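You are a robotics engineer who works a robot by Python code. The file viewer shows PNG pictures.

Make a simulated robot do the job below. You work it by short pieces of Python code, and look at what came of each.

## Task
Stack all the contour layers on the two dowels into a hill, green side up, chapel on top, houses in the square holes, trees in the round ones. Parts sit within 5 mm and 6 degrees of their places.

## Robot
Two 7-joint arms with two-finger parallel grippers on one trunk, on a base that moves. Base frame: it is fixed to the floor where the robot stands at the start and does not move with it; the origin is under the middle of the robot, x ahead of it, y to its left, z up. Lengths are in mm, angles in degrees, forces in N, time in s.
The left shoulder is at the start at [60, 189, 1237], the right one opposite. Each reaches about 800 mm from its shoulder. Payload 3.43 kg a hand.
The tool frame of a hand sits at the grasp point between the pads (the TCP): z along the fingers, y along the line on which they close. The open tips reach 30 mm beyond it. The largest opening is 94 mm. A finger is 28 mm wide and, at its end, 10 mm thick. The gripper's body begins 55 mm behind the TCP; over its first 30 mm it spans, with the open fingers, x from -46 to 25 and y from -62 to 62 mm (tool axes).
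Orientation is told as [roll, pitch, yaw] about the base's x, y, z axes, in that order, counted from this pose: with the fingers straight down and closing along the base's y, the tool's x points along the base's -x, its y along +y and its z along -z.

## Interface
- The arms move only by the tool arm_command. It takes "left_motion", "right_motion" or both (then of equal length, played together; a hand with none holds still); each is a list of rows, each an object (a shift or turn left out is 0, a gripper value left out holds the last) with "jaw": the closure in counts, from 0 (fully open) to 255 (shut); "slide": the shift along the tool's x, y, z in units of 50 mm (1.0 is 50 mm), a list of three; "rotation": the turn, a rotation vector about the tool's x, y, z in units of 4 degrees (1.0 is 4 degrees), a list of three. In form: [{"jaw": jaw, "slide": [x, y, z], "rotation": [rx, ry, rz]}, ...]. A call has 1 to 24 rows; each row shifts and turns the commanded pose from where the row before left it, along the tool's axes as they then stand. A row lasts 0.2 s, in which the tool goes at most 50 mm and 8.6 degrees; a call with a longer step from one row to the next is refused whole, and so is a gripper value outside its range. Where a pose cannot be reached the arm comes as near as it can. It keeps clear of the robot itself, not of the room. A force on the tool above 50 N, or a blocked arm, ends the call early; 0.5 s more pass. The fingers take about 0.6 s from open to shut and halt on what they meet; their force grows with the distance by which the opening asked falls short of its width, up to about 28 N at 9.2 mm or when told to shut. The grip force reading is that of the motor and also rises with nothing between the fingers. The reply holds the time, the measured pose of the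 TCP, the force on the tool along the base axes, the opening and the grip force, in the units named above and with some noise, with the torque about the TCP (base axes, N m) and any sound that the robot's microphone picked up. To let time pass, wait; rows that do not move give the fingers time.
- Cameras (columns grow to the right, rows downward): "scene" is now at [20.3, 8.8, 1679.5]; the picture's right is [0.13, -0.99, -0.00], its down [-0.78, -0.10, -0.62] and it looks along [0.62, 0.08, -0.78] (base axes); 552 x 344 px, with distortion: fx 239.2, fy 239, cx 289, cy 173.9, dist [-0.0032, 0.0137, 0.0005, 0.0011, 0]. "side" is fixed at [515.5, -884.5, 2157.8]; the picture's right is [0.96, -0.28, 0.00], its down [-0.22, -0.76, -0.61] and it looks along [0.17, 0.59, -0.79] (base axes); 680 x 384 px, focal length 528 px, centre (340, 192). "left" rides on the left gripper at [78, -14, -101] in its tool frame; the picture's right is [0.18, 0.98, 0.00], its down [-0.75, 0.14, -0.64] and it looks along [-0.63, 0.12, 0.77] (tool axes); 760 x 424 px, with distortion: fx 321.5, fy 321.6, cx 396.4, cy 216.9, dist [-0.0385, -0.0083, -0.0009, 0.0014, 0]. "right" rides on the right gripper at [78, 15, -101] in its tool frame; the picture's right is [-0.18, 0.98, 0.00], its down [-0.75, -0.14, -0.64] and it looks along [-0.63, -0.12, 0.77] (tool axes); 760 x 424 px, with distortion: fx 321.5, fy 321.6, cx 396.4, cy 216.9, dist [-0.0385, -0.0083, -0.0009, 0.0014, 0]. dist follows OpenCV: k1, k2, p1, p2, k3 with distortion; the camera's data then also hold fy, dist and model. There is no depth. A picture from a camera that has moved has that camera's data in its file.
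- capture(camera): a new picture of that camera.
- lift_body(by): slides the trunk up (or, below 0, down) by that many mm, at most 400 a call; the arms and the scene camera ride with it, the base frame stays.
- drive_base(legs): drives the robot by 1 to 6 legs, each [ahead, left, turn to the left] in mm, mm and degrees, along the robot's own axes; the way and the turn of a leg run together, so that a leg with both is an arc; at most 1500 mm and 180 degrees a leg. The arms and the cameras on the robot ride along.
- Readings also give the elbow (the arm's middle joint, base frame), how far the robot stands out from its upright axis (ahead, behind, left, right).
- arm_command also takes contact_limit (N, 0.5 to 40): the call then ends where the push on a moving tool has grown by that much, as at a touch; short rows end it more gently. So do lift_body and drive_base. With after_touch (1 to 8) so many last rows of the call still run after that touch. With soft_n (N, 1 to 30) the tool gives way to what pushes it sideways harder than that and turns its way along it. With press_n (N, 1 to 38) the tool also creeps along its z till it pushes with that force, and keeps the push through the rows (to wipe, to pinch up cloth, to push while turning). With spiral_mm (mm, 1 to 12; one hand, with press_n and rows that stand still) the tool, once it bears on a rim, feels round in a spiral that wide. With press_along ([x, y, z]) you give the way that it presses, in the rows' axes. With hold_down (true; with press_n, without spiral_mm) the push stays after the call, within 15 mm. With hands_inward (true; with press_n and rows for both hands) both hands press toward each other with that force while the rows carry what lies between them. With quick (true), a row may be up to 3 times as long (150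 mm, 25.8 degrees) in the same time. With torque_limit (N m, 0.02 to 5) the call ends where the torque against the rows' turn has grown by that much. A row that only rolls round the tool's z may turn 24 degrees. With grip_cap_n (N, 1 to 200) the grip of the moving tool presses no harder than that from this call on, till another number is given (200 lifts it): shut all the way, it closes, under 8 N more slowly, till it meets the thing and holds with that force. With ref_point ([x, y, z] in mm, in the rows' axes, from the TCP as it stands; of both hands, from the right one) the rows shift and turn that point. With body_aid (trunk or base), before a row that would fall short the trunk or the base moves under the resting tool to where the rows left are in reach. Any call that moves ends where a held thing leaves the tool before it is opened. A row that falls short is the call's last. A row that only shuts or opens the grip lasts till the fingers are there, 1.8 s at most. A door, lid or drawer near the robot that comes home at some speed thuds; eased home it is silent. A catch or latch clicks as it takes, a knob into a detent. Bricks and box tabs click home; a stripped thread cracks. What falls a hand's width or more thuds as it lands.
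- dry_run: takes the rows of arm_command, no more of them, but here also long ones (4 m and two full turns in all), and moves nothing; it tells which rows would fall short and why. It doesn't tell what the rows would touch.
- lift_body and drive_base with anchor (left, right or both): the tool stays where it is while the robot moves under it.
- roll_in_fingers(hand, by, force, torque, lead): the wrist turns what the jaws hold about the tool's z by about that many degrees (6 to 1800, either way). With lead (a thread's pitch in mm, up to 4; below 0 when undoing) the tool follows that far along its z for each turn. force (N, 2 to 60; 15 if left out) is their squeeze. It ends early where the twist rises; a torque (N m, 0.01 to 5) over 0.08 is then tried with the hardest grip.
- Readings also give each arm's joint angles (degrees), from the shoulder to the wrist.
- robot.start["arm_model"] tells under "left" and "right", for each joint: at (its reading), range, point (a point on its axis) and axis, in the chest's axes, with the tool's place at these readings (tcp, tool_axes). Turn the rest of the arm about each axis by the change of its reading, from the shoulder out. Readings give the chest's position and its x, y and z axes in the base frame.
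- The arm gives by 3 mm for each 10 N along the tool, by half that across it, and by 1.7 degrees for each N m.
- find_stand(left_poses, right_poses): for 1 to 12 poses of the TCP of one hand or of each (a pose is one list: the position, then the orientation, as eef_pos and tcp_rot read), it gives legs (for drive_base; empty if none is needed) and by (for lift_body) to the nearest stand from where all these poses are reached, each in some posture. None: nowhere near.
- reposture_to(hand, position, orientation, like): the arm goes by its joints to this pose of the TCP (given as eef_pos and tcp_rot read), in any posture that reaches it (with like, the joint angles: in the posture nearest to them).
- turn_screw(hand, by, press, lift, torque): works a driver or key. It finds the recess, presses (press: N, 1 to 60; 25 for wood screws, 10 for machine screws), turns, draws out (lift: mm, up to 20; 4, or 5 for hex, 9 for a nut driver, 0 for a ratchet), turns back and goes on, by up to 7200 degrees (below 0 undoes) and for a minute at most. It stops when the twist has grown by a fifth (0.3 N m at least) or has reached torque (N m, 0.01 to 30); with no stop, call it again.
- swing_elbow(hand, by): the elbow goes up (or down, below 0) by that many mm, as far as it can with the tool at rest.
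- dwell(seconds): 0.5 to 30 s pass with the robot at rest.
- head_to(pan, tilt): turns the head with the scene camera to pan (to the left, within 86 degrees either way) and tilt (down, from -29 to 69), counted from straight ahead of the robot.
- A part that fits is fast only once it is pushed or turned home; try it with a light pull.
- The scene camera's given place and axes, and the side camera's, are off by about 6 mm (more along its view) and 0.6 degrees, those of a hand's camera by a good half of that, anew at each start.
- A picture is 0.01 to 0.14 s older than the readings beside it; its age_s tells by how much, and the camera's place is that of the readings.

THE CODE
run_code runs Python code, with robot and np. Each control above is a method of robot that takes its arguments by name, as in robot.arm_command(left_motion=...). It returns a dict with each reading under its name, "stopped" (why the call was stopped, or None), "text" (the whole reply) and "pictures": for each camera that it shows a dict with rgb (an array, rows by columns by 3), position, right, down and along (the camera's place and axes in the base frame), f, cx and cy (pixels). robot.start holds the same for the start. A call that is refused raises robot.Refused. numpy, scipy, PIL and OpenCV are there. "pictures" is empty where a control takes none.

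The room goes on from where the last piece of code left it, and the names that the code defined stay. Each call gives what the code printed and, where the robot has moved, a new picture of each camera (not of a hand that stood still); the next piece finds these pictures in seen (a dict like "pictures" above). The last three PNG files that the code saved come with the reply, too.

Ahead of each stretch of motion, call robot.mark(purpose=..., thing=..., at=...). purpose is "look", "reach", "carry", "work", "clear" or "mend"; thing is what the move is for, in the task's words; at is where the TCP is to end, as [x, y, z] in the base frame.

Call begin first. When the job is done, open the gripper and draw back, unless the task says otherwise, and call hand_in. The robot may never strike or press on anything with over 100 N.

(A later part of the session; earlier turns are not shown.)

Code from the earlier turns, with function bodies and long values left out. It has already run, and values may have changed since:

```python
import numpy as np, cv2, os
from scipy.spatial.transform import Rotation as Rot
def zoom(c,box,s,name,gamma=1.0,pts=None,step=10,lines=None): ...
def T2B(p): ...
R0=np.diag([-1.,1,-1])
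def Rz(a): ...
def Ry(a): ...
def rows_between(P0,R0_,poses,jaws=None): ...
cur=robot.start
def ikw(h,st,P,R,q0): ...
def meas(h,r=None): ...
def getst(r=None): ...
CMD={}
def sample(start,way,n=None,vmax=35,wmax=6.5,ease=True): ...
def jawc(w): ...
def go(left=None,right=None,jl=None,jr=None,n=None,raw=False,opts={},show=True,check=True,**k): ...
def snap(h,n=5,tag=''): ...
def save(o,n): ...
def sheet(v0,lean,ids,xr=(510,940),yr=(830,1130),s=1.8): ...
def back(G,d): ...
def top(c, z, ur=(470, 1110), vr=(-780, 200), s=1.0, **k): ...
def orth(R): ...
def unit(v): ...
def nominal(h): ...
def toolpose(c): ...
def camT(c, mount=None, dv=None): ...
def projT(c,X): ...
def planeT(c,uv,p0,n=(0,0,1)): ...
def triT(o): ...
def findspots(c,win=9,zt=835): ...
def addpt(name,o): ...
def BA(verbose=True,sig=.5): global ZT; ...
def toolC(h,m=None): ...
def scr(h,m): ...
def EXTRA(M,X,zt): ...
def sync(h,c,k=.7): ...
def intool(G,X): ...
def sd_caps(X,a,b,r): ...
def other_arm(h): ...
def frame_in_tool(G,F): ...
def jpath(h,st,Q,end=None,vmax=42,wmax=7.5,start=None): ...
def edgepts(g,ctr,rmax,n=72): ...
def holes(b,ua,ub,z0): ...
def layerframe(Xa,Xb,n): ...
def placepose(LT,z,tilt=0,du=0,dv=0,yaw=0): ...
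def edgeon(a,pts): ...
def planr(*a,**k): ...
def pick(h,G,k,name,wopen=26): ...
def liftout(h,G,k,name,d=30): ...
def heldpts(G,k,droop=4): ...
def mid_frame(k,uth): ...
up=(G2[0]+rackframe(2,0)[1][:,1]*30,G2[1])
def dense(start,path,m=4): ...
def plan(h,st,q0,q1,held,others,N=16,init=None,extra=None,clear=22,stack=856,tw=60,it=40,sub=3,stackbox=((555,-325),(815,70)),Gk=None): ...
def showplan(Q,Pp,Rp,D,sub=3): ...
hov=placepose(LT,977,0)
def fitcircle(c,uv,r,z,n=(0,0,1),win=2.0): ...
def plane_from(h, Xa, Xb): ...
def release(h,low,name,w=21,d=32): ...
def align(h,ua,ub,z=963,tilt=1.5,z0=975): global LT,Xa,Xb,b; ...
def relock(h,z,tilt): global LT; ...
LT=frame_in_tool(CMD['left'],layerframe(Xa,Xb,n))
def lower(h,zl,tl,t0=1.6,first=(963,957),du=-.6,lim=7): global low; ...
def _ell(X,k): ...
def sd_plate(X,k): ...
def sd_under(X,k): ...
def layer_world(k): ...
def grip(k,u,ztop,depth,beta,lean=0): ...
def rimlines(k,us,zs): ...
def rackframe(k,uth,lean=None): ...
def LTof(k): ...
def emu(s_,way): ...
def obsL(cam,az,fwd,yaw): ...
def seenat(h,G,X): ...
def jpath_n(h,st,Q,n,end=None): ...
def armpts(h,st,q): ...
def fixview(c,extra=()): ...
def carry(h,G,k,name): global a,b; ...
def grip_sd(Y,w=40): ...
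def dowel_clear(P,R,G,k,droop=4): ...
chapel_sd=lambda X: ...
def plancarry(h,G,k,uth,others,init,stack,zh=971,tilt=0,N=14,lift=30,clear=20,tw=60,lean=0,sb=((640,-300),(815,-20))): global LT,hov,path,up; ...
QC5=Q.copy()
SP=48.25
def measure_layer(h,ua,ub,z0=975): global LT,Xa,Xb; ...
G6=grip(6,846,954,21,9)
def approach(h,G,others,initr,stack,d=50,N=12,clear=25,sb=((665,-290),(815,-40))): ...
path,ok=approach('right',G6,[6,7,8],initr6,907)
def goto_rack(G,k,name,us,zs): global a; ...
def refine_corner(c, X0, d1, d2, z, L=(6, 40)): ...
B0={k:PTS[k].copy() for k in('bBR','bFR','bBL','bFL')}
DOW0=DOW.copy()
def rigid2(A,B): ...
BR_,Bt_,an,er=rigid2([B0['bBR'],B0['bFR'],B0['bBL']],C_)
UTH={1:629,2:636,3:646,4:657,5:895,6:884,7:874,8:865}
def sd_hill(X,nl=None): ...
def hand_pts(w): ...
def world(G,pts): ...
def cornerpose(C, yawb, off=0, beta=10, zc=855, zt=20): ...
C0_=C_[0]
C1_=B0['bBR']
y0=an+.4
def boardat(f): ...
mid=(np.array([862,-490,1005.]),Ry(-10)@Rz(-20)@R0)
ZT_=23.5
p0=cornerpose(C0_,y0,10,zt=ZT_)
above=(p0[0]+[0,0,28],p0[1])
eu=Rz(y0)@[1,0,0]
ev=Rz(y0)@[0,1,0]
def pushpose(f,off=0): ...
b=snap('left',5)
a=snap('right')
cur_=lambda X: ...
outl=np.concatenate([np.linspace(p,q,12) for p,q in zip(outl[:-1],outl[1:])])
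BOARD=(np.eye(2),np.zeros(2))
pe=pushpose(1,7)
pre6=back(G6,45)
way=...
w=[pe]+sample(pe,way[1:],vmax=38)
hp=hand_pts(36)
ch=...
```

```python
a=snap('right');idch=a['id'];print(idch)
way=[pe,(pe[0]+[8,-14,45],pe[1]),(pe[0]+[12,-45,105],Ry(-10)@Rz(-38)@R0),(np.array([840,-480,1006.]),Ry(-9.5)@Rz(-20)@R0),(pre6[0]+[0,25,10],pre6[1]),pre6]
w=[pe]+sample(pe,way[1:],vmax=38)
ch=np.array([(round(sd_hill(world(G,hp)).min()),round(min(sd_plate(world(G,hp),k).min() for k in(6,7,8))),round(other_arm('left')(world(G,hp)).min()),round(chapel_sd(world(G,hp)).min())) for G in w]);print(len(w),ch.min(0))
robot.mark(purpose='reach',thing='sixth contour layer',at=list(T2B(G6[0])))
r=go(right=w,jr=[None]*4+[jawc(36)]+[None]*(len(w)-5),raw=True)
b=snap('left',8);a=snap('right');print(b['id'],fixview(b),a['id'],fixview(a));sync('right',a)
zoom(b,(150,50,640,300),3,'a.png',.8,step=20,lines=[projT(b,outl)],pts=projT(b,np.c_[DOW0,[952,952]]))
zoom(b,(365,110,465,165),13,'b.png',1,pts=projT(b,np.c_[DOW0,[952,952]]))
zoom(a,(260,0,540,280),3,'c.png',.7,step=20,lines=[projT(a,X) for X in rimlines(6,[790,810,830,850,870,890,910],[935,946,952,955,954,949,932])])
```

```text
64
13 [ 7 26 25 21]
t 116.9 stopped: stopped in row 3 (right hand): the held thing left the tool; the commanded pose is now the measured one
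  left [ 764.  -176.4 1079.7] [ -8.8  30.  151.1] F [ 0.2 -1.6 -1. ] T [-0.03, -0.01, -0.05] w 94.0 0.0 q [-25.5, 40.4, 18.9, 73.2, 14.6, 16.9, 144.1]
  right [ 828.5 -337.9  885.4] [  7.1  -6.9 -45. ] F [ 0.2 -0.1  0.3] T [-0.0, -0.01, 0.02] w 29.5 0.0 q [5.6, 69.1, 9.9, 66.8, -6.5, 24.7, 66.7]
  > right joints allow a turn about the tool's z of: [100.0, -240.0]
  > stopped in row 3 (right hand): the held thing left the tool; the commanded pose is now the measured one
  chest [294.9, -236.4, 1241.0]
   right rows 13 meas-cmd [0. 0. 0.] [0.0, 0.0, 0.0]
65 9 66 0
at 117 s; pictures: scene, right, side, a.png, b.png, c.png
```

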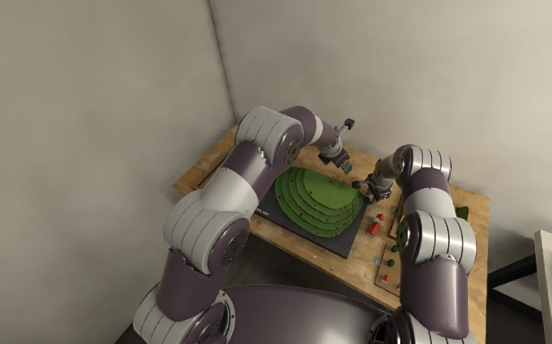

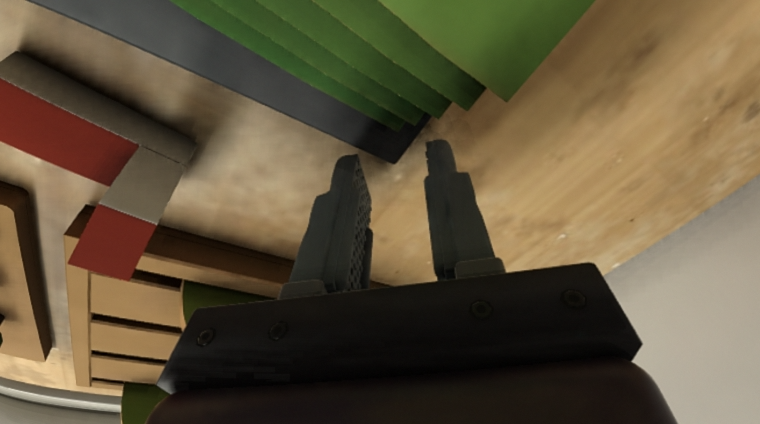

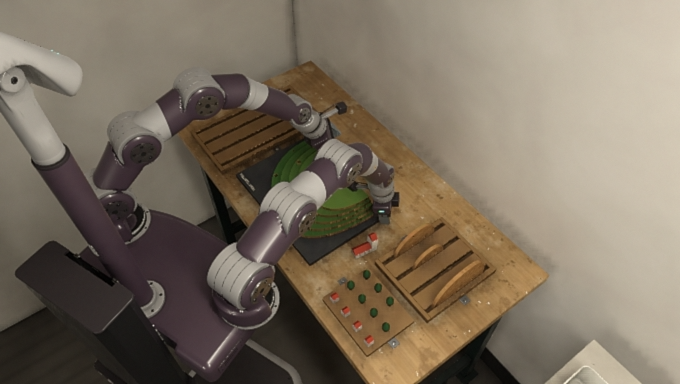

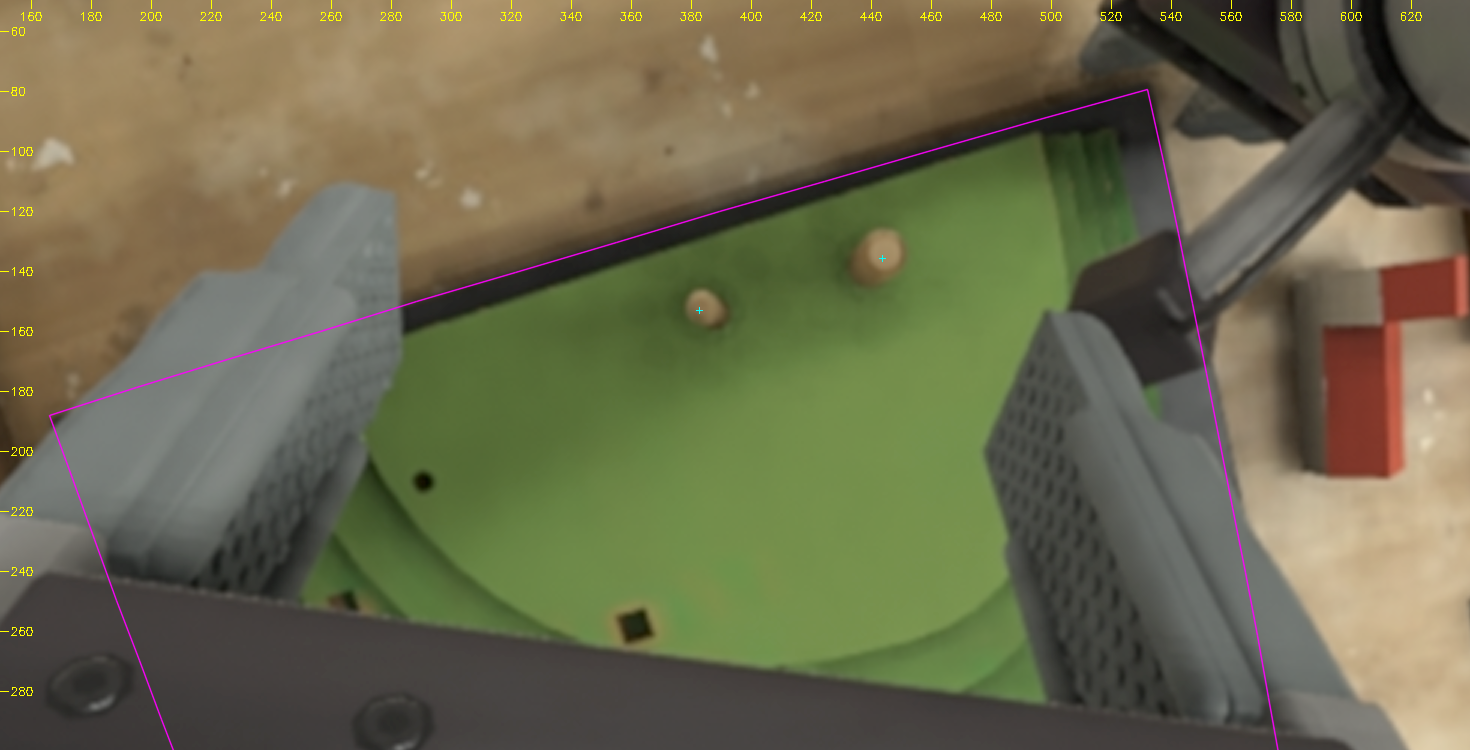

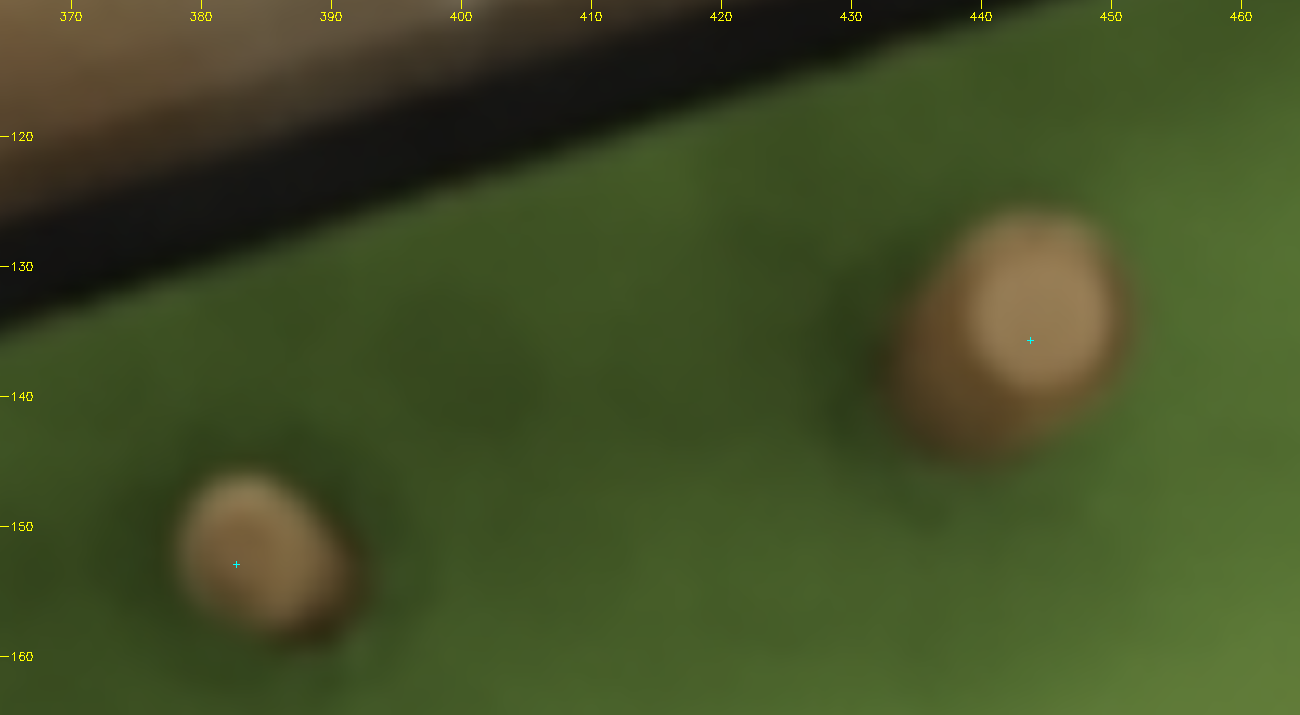

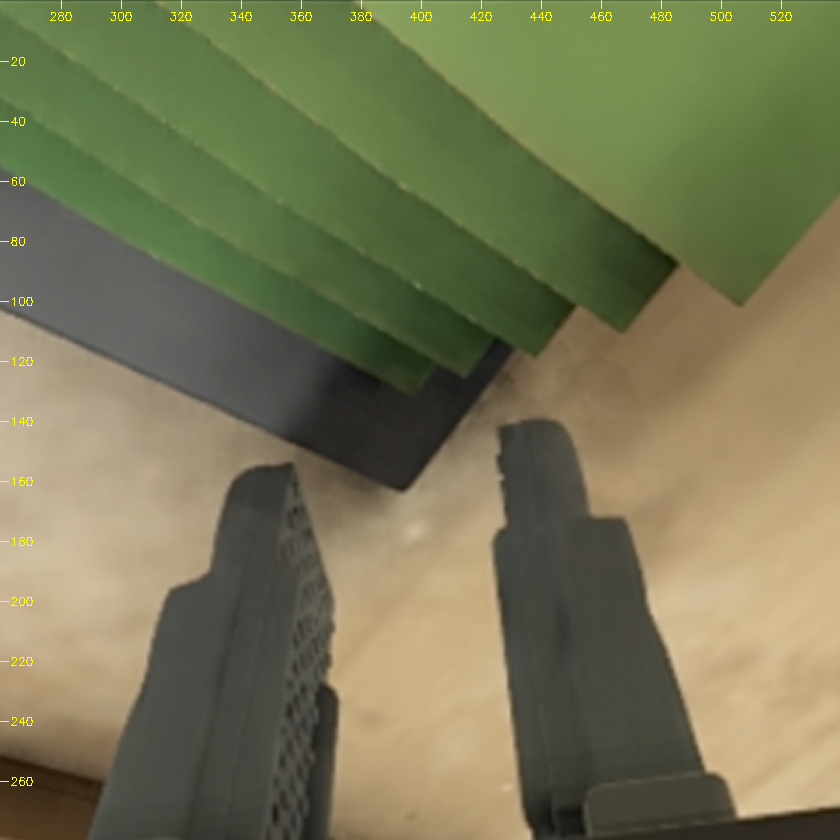

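```python
w=sample(CMD['right'],way[1:],vmax=38)
r=go(right=w,jr=[None]*3+[jawc(36)]+[None]*(len(w)-4),raw=True)
b=snap('left',8);a=snap('right');print(b['id'],fixview(b),a['id'],fixview(a));sync('right',a)
zoom(b,(365,110,465,165),13,'b.png',1,pts=projT(b,np.c_[DOW0,[952,952]]))
zoom(b,(150,50,640,300),3,'a.png',.8,step=20,lines=[projT(b,outl)])
zoom(a,(260,0,540,280),3,'c.png',.7,step=20,lines=[projT(a,X) for X in rimlines(6,[790,810,830,850,870,890,910],[935,946,952,955,954,949,932])])
```

```text
t 119.9 stopped: None
  left [ 763.5 -176.7 1079.9] [ -8.8  30.  151.1] F [ 0.6 -0.3  1.2] T [-0.01, 0.01, -0.01] w 94.0 0.1 q [-25.4, 40.3, 19.0, 73.2, 15.0, 16.9, 143.7]
  right [ 835.4 -641.9 1008.1] [ 0.1 -9.2  0.3] F [ 0.1  0.7 -0.1] T [0.03, -0.02, 0.04] w 35.7 0.1 q [40.8, 55.5, 7.4, 70.6, 4.9, 37.8, -22.7]
  > right joints allow a turn about the tool's z of: [190.0, -150.0]
  chest [295.6, -238.7, 1241.2]
   right rows 12 meas-cmd [-2.2  0.1  0.8] [0.1, -0.2, 0.32]
67 10 68 4
at 120 s; pictures: scene, right, side, b.png, a.png, c.png
```

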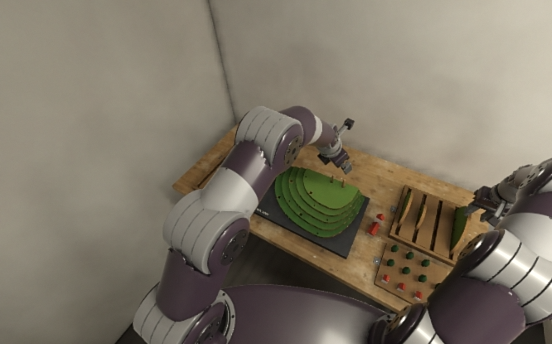

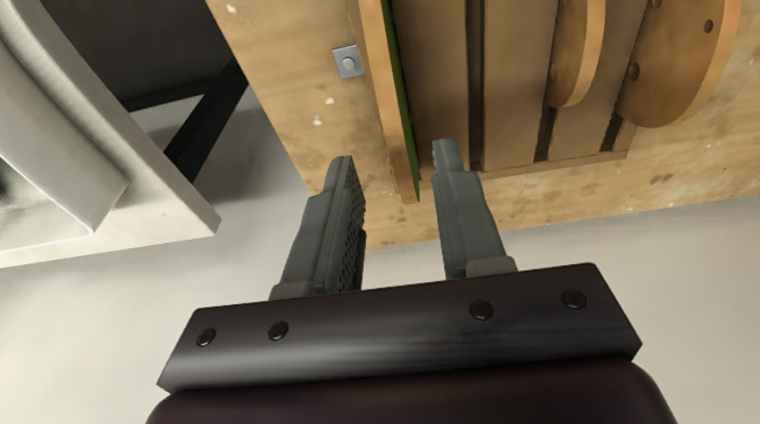

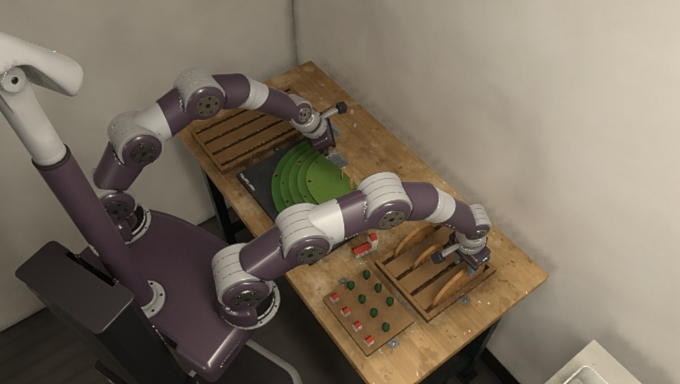

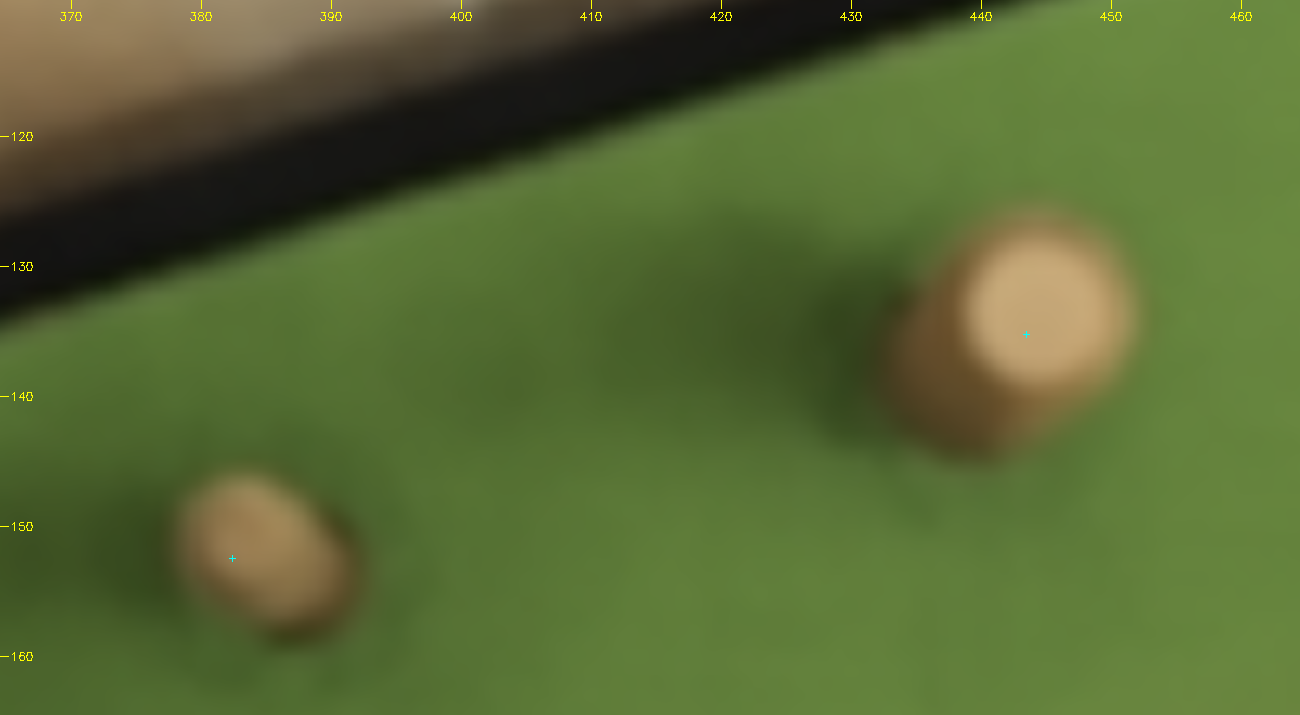

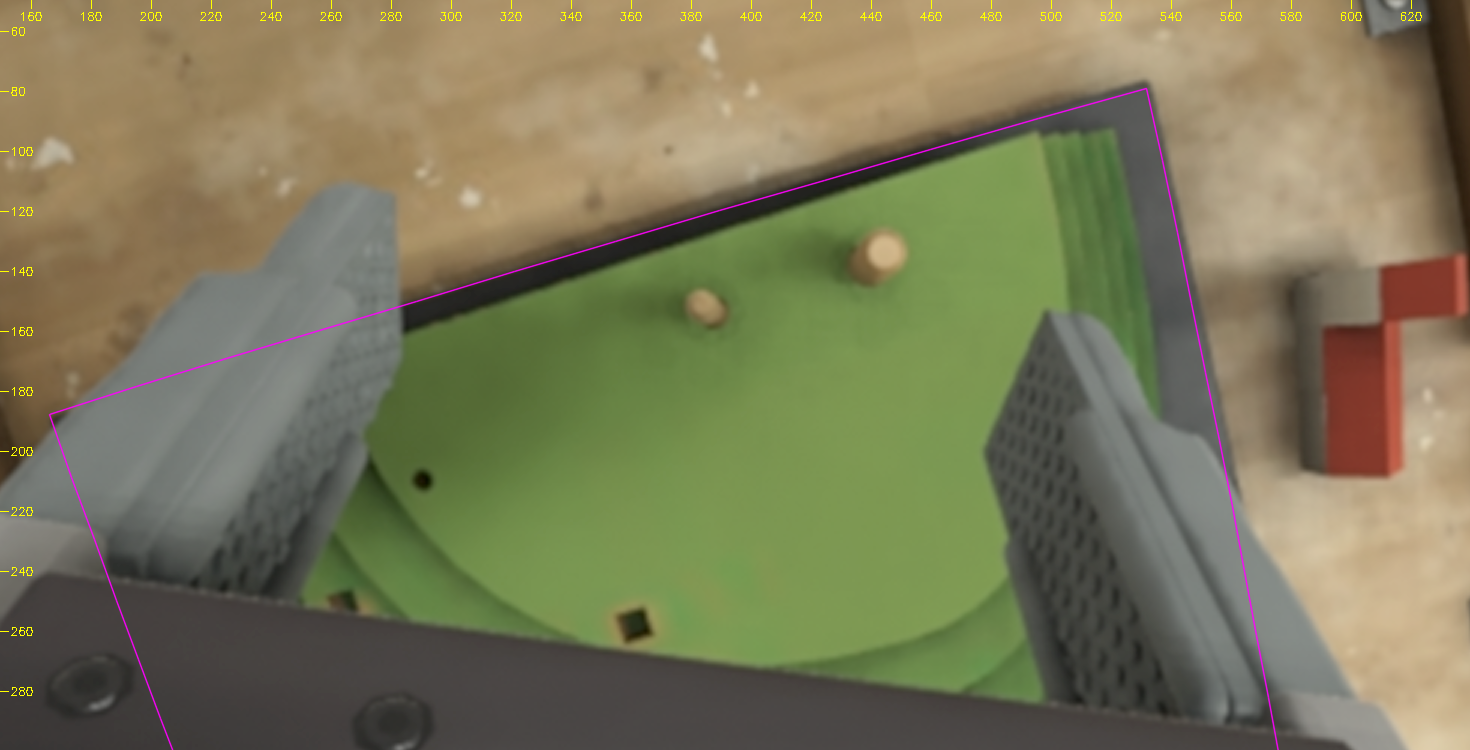

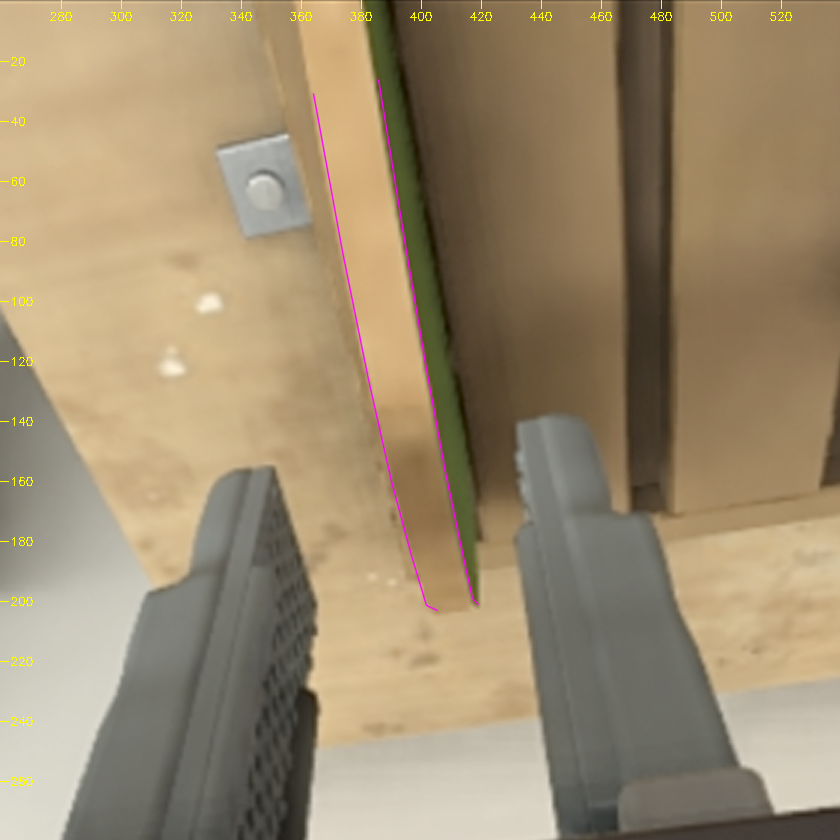

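```python
import inspect
print(QC5.round(0))
b=snap('left',8);print(b['id'],fixview(b))
zoom(b,(350,100,480,185),10,'a.png',.8,pts=projT(b,[[*DOW0[0],952],[*DOW0[1],952]]))
print(planeT(b,[[444.2,133.3],[383.2,150.9]],952))
```

```text
[[ 34.  58.  -0.  76.   3.  39. -14.]
 [ 32.  49.   3.  84.   2.  33.  -2.]
 [ 29.  41.   6.  91.   1.  27.  11.]
 [ 26.  34.   8.  98.   0.  20.  23.]
 [ 23.  29.  12. 103.  -0.  12.  35.]
 [ 19.  25.  16. 108.  -0.   2.  46.]
 [ 16.  23.  20. 111.   1. -11.  55.]
 [ 11.  23.  25. 113.   5. -25.  62.]
 [  5.  24.  31. 113.  12. -38.  67.]
 [ -2.  27.  35. 111.  21. -51.  72.]
 [-11.  32.  39. 107.  31. -62.  76.]
 [-21.  38.  42. 100.  42. -71.  80.]
 [-30.  46.  43.  90.  54. -77.  82.]
 [-38.  55.  43.  79.  64. -83.  83.]
 [-44.  64.  41.  66.  74. -88.  82.]]
69 10
[[ 790.5 -220.6  952. ]
 [ 789.9 -172.4  952. ]]
at 120 s; pictures: a.png
```

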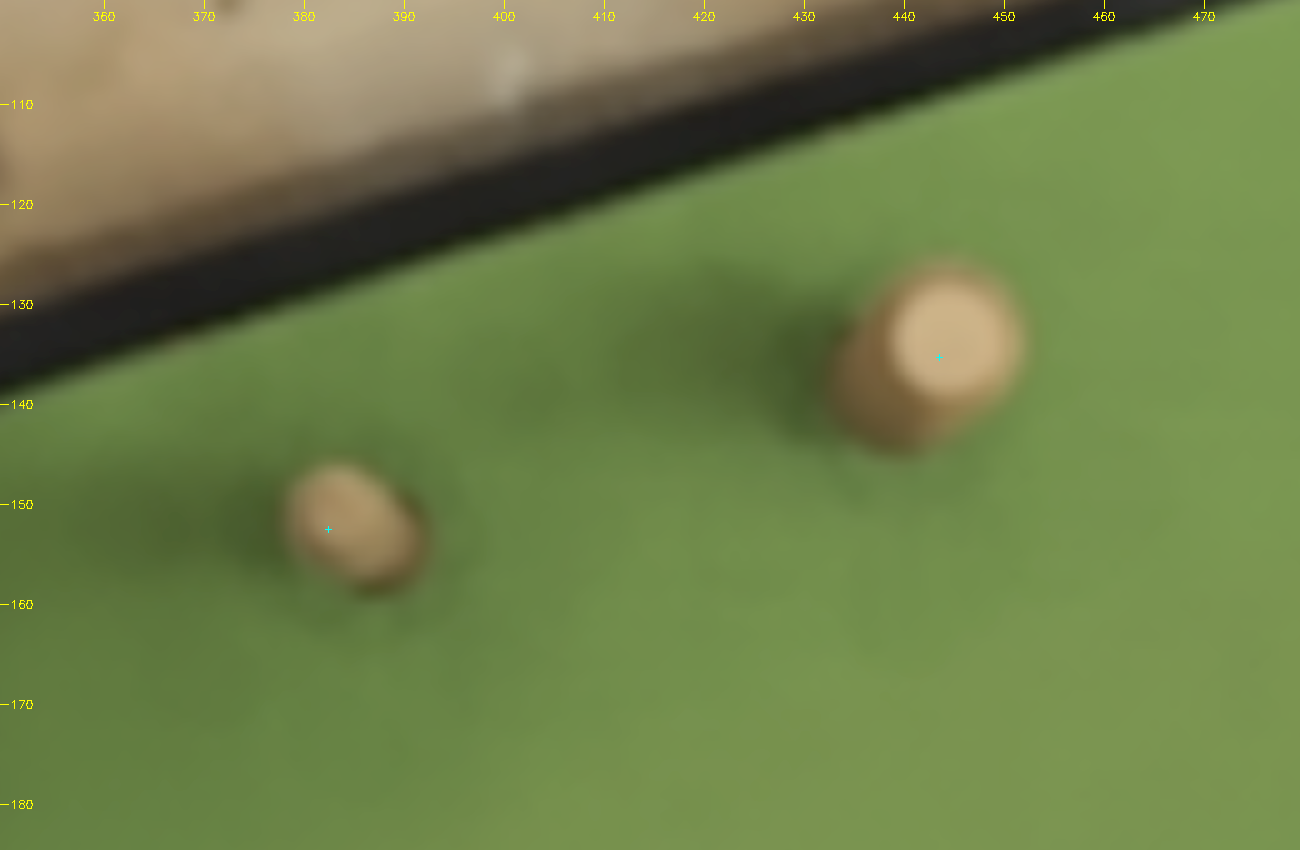

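```python
DOW=planeT(b,[[444.3,133.4],[383.2,150.9]],952)[:,:2];print(DOW)
th=.3;Rb=Rz(th)[:2,:2];BOARD=(Rb,DOW.mean(0)-Rb@DOW0.mean(0));DYAW=1.1
print(G6[0],CMD['right'][0],meas('right')[0],UTH)
```

```text
[[ 790.4 -220.6]
 [ 789.9 -172.4]]
[ 844.6 -642.   962.9] [ 836.2 -642.2 1007.4] [ 835.4 -641.9 1008.1] {1: 629, 2: 636, 3: 646, 4: 657, 5: 895, 6: 884, 7: 874, 8: 865}
at 120 s; pictures: none, as the robot has not moved
```

```python
_cur=cur['right_joint angles']
def plancarry(h,G,k,uth,others,init,zh=971,tilt=0,N=14,lift=30,clear=20,tw=60,lean=0):
    global LT,hov,up,path
    p,R=rackframe(k,uth,lean);LT=frame_in_tool(G,(p+R[:,0]*SP/2-[0,0,.5],R));LT[0][1]=0
    up=(G[0]+rackframe(k,0)[1][:,1]*lift,G[1]);hov=placepose(LT,zh,tilt);st=getst();oa=other_arm('right' if h=='left' else 'left')
    qa,e=ikw(h,st,*up,cur[h+'_joint angles']);qb,e2=ikw(h,st,*hov,init[-1]);print(e,e2)
    Q,Pp,Rp,D=planr(h,st,qa,qb,heldpts(G,k,1.5),others,N,init,extra=[oa,chapel_sd,lambda X:sd_hill(X)+4],stack=858,clear=clear,Gk=(G,k,1.5),tw=tw,stackbox=((640,-300),(815,-20)))
    path=jpath(h,st,Q,hov,start=up);P_,R_=dense(up,path);dc=dowel_clear(P_,R_,G,k,1.5).min()
    hp=hand_pts(10);dh=min(sd_hill(world((p_,r_),hp)).min() for p_,r_ in zip(P_,R_))
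    d=robot.dry_run(**{h+'_motion':rows_between(*CMD[h],[up]+path)})['text'];print(len(path),'dowel',round(dc,1),'hand-hill',round(dh,1),d)
    return Q,(dc>7 and D.min()>8 and dh>15 and 'every' in d)
QC6,ok=plancarry('right',G6,6,884,[7,8],QC5);print(ok,hov[0])
```

```text
0.0030776541447903416 0.0028803033794496283
[ 40.  60.   6.  66.   5.  39. -22.] [ 845. -642.  993.] [ 16.  -0. -99.] [ -0. 100.   0.] 18 2
[34. 45. 12. 83.  2. 26.  4.] [ 825. -582. 1030.] [ 24.  -4. -97.] [30. 95.  4.] 33 1
[27. 32. 17. 97. -0. 11. 29.] [ 803. -522. 1056.] [ 38.  -4. -92.] [53. 83. 19.] 20 0
[ 20.  25.  25. 106.   1. -10.  50.] [ 787. -460. 1058.] [ 56.   2. -83.] [62. 66. 43.] 20 0
[  9.  25.  33. 110.  11. -37.  63.] [ 775. -395. 1043.] [ 75.   6. -66.] [57. 45. 68.] 38 10
[ -8.  33.  41. 104.  29. -62.  74.] [ 757. -329. 1023.] [ 89.   2. -45.] [43. 26. 86.] 20 11
[-26.  47.  44.  89.  51. -78.  82.] [ 728. -258.  998.] [ 98.  -5. -21.] [22. 13. 97.] 20 11
[-40.  65.  40.  65.  71. -87.  81.] [ 695. -183.  971.] [ 99. -14.  -0.] [  0.   0. 100.] 19 11
cost 626
16 s
19 dowel 12.8 hand-hill 27.8 every row is in reach
True [ 694.6 -182.5  971. ]
at 120 s; pictures: scene, side
```

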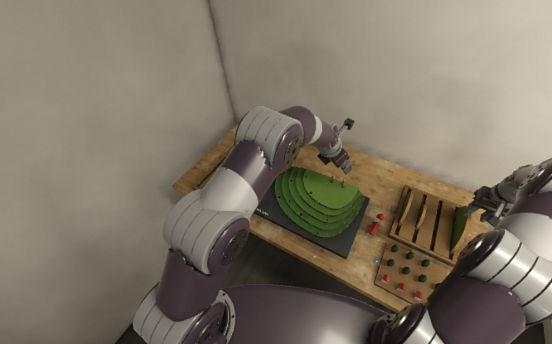

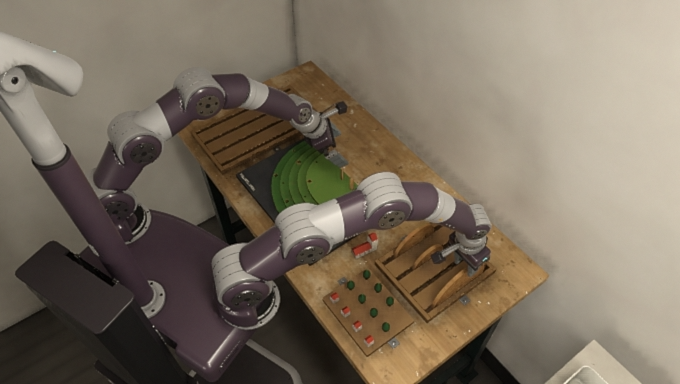

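```python
r=pick('right',G6,6,'contour layer 6')
a=snap('right');zoom(a,(260,0,540,280),4,'a.png',.7,step=20)
```

```text
t 121.7 stopped: None
  left [ 763.4 -176.8 1079.2] [ -8.8  30.  151.1] F [-0.5 -0.4 -1. ] T [0.01, -0.0, -0.01] w 94.0 0.1 q [-25.4, 40.4, 19.0, 73.2, 14.9, 16.9, 143.8]
  right [ 843.6 -641.9  963.7] [-0.3 -9.  -0.2] F [-0.2  0.2  0.6] T [0.07, 0.06, 0.04] w 9.4 28.0 q [40.4, 62.6, 7.5, 65.1, 4.4, 36.2, -21.6]
  > right joints allow a turn about the tool's z of: [190.0, -150.0]
  chest [295.7, -238.8, 1241.2]
   right rows 6 meas-cmd [-1.   0.1  0.8] [-0.3, 0.0, -0.25]
at 122 s; pictures: scene, right, side, a.png
```

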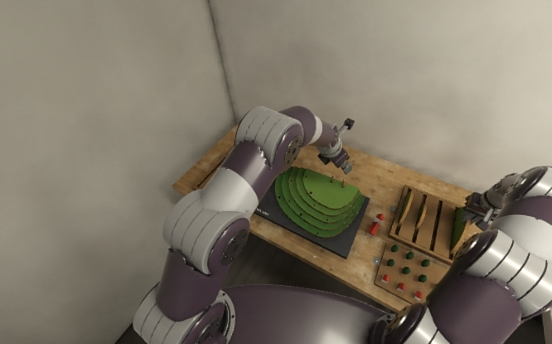

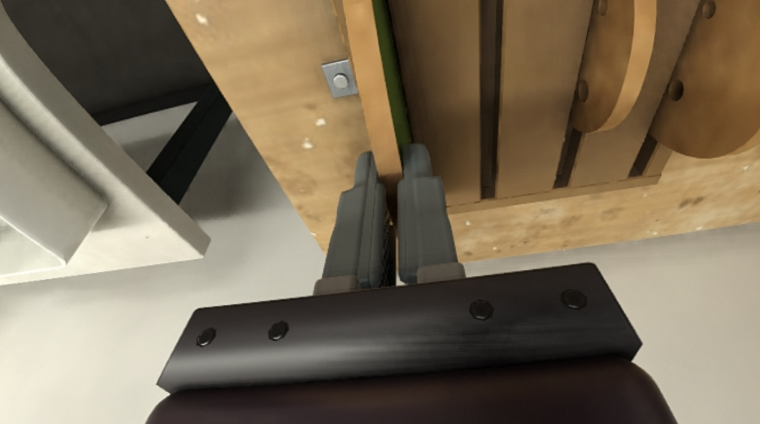

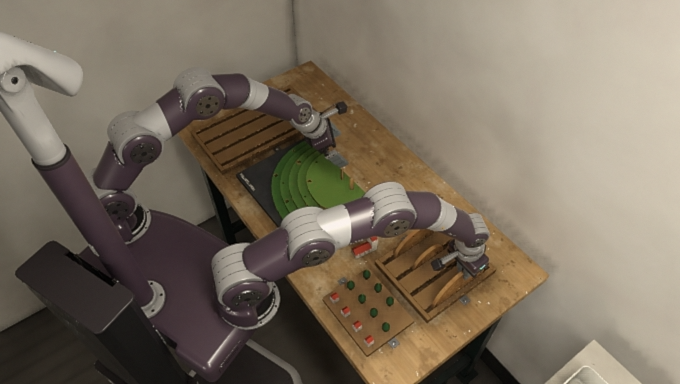

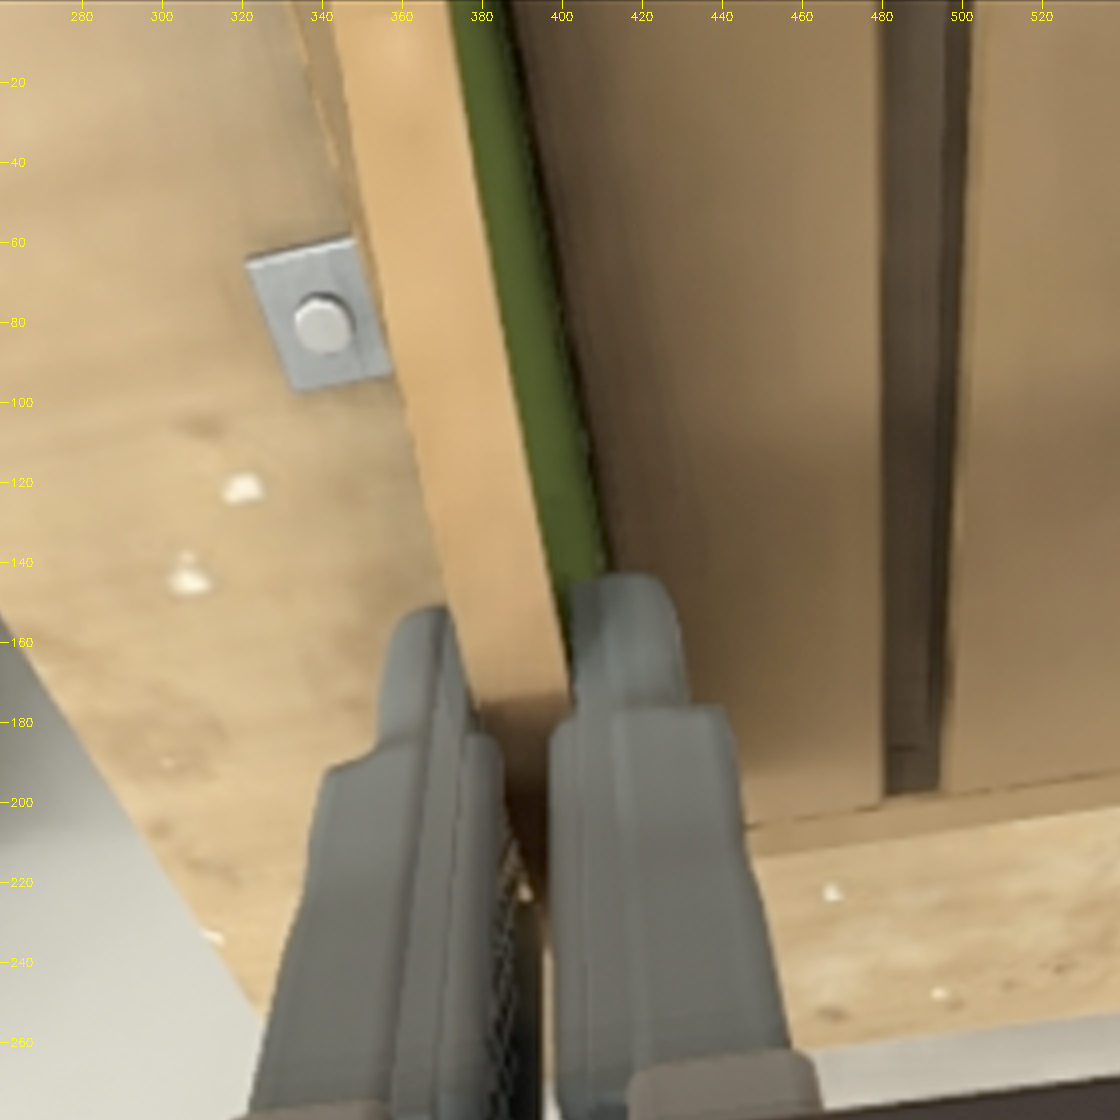

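```python
carry('right',G6,6,'contour layer 6')
```

```text
t 122.9 stopped: None
  left [ 763.4 -176.8 1079.1] [ -8.8  30.  151.1] F [-0.4  0.6  0.2] T [-0.01, 0.0, 0.01] w 94.0 0.2 q [-25.4, 40.3, 19.0, 73.2, 14.9, 16.9, 143.8]
  right [ 844.3 -642.8  993.9] [-0.3 -8.9 -0.3] F [ 0.7 -0.4 -0.7] T [0.03, -0.03, 0.03] w 9.4 27.6 q [40.5, 58.8, 7.0, 67.0, 4.3, 38.5, -21.4]
  > right joints allow a turn about the tool's z of: [190.0, -150.0]
  chest [295.8, -238.8, 1241.1]
   right rows 4 meas-cmd [-0.3 -0.8  1. ] [-0.3, 0.1, -0.35]
t 127.3 stopped: None
  left [ 763.3 -174.9 1080.2] [ -8.8  30.  151.1] F [ 0.2  0.2 -0.2] T [-0.02, -0.0, 0.04] w 94.0 0.0 q [-25.4, 39.5, 21.5, 71.3, 14.5, 17.1, 144.1]
  right [ 694.2 -181.1  969.7] [ 89.8  -0.3 -98.4] F [-0.1  0.6 -0.9] T [-0.02, 0.04, 0.02] w 9.4 28.2 q [-40.4, 67.9, 35.1, 68.7, 71.0, -87.2, 81.9]
  > right joints allow a turn about the tool's z of: [90.0, -260.0]
  chest [293.9, -237.4, 1243.5]
   right rows 19 meas-cmd [-0.4  1.4 -1.3] [-0.27, 0.24, -0.17]
71 72 9
at 127 s; pictures: scene, right, side, a.png
```

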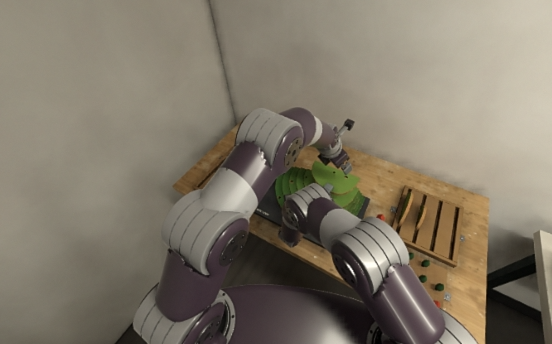

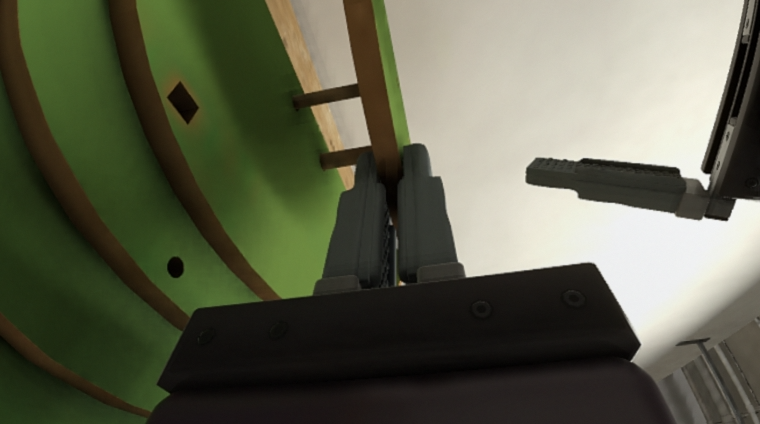

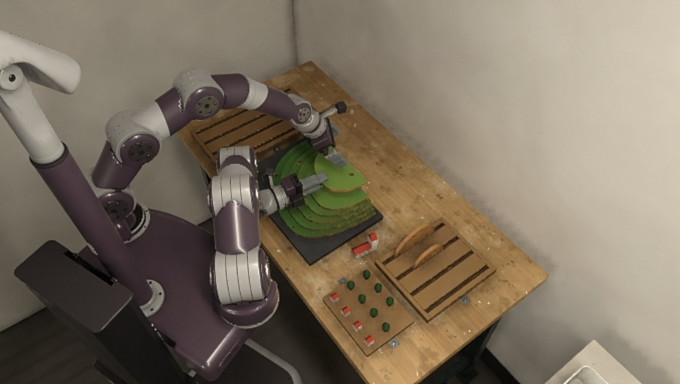

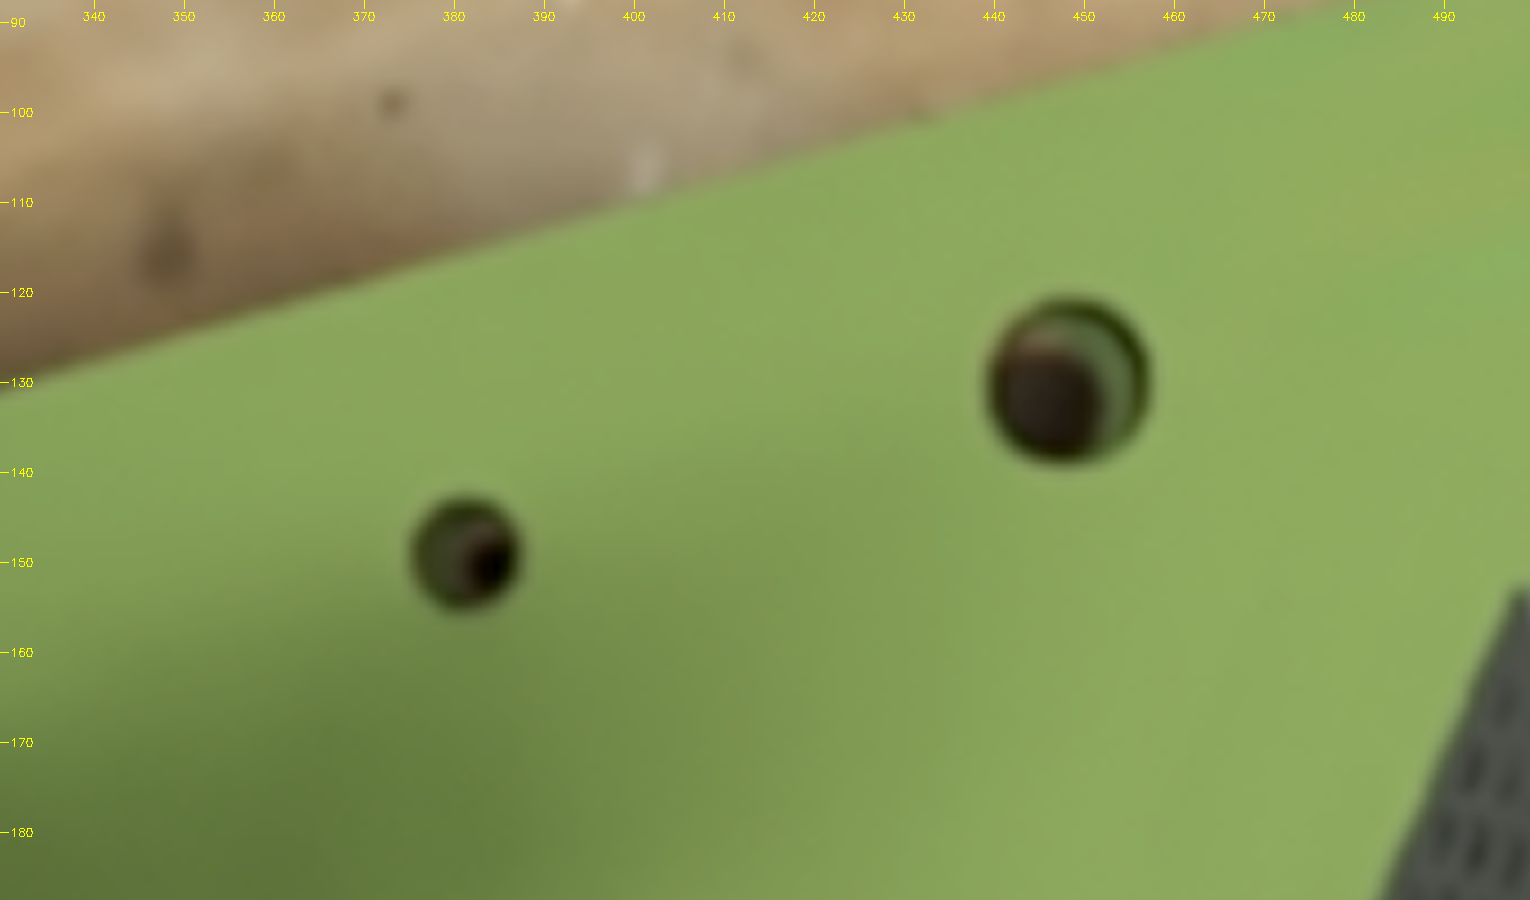

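```python
measure_layer('right',(448.3,129.8),(381.3,149));print(DOW)
for z,t in((971,0),(957,1.6),(930,4),(930,3),(928,4)):
    p=placepose(LT,z,t,du=-.3);print(z,t,p[0].round(1),(p[0]-CMD['right'][0]).round(1),np.round(Rot.from_matrix(p[1]@CMD['right'][1].T).as_rotvec(degrees=True),2),'hand-hill',sd_hill(world(p,hand_pts(10))).min().round(1),sd_hill(world(p,hand_pts(22))).min().round(1))
```

```text
holes [790.05, -219.92, 973.72] [789.66, -171.67, 973.72] dia 12.65 8.58 fit 0.11 0.07
z by tool 974.4
n [  1.3   0.  100. ]
[[ 790.4 -220.6]
 [ 789.9 -172.4]]
971 0 [ 694.6 -183.8  972.1] [-0.  -1.3  1.1] [ 0.  -0.7  0.3] hand-hill 28.0 28.0
957 1.6 [ 694.7 -183.8  960.7] [  0.1  -1.3 -10.3] [-0.   0.9  0.3] hand-hill 19.8 19.8
930 4 [ 694.9 -183.8  937.7] [  0.3  -1.3 -33.3] [-0.   3.3  0.3] hand-hill 5.2 4.0
930 3 [ 694.8 -183.8  936.1] [  0.2  -1.3 -34.9] [-0.   2.3  0.3] hand-hill 2.6 2.4
928 4 [ 694.9 -183.8  935.7] [  0.3  -1.3 -35.3] [-0.   3.3  0.3] hand-hill 3.2 2.0
at 127 s; pictures: none, as the robot has not moved
```

```python
robot.mark(purpose='carry',thing='contour layer 6',at=list(T2B(placepose(LT,930.5,4)[0])))
r=lower('right',930.5,4,first=(963,958),du=-.3)
a=snap('right');b=snap('left');fixview(b);zoom(b,(300,70,530,230),6,'a.png',.8)
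```

```text
[ 694.9 -183.8  938.2]
t 129.2 stopped: None
  left [ 762.8 -174.7 1080.5] [ -8.7  30.1 151.1] F [-0.2  0.2 -0.4] T [-0.01, 0.01, -0.01] w 94.0 0.1 q [-25.4, 39.7, 21.5, 71.2, 14.6, 17.1, 144.1]
  right [ 693.8 -181.6  936.5] [ 87.   -0.5 -97.9] F [-3.6  0.5  1.8] T [-0.02, -0.09, 0.07] w 9.4 28.0 q [-40.0, 73.9, 31.1, 67.7, 70.5, -84.5, 82.8]
  > right joints allow a turn about the tool's z of: [90.0, -250.0]
  chest [292.5, -235.8, 1244.0]
   right rows 4 meas-cmd [-1.1  2.2 -1.7] [-0.03, -0.24, 0.01]
at 129 s; pictures: scene, right, side, a.png
```

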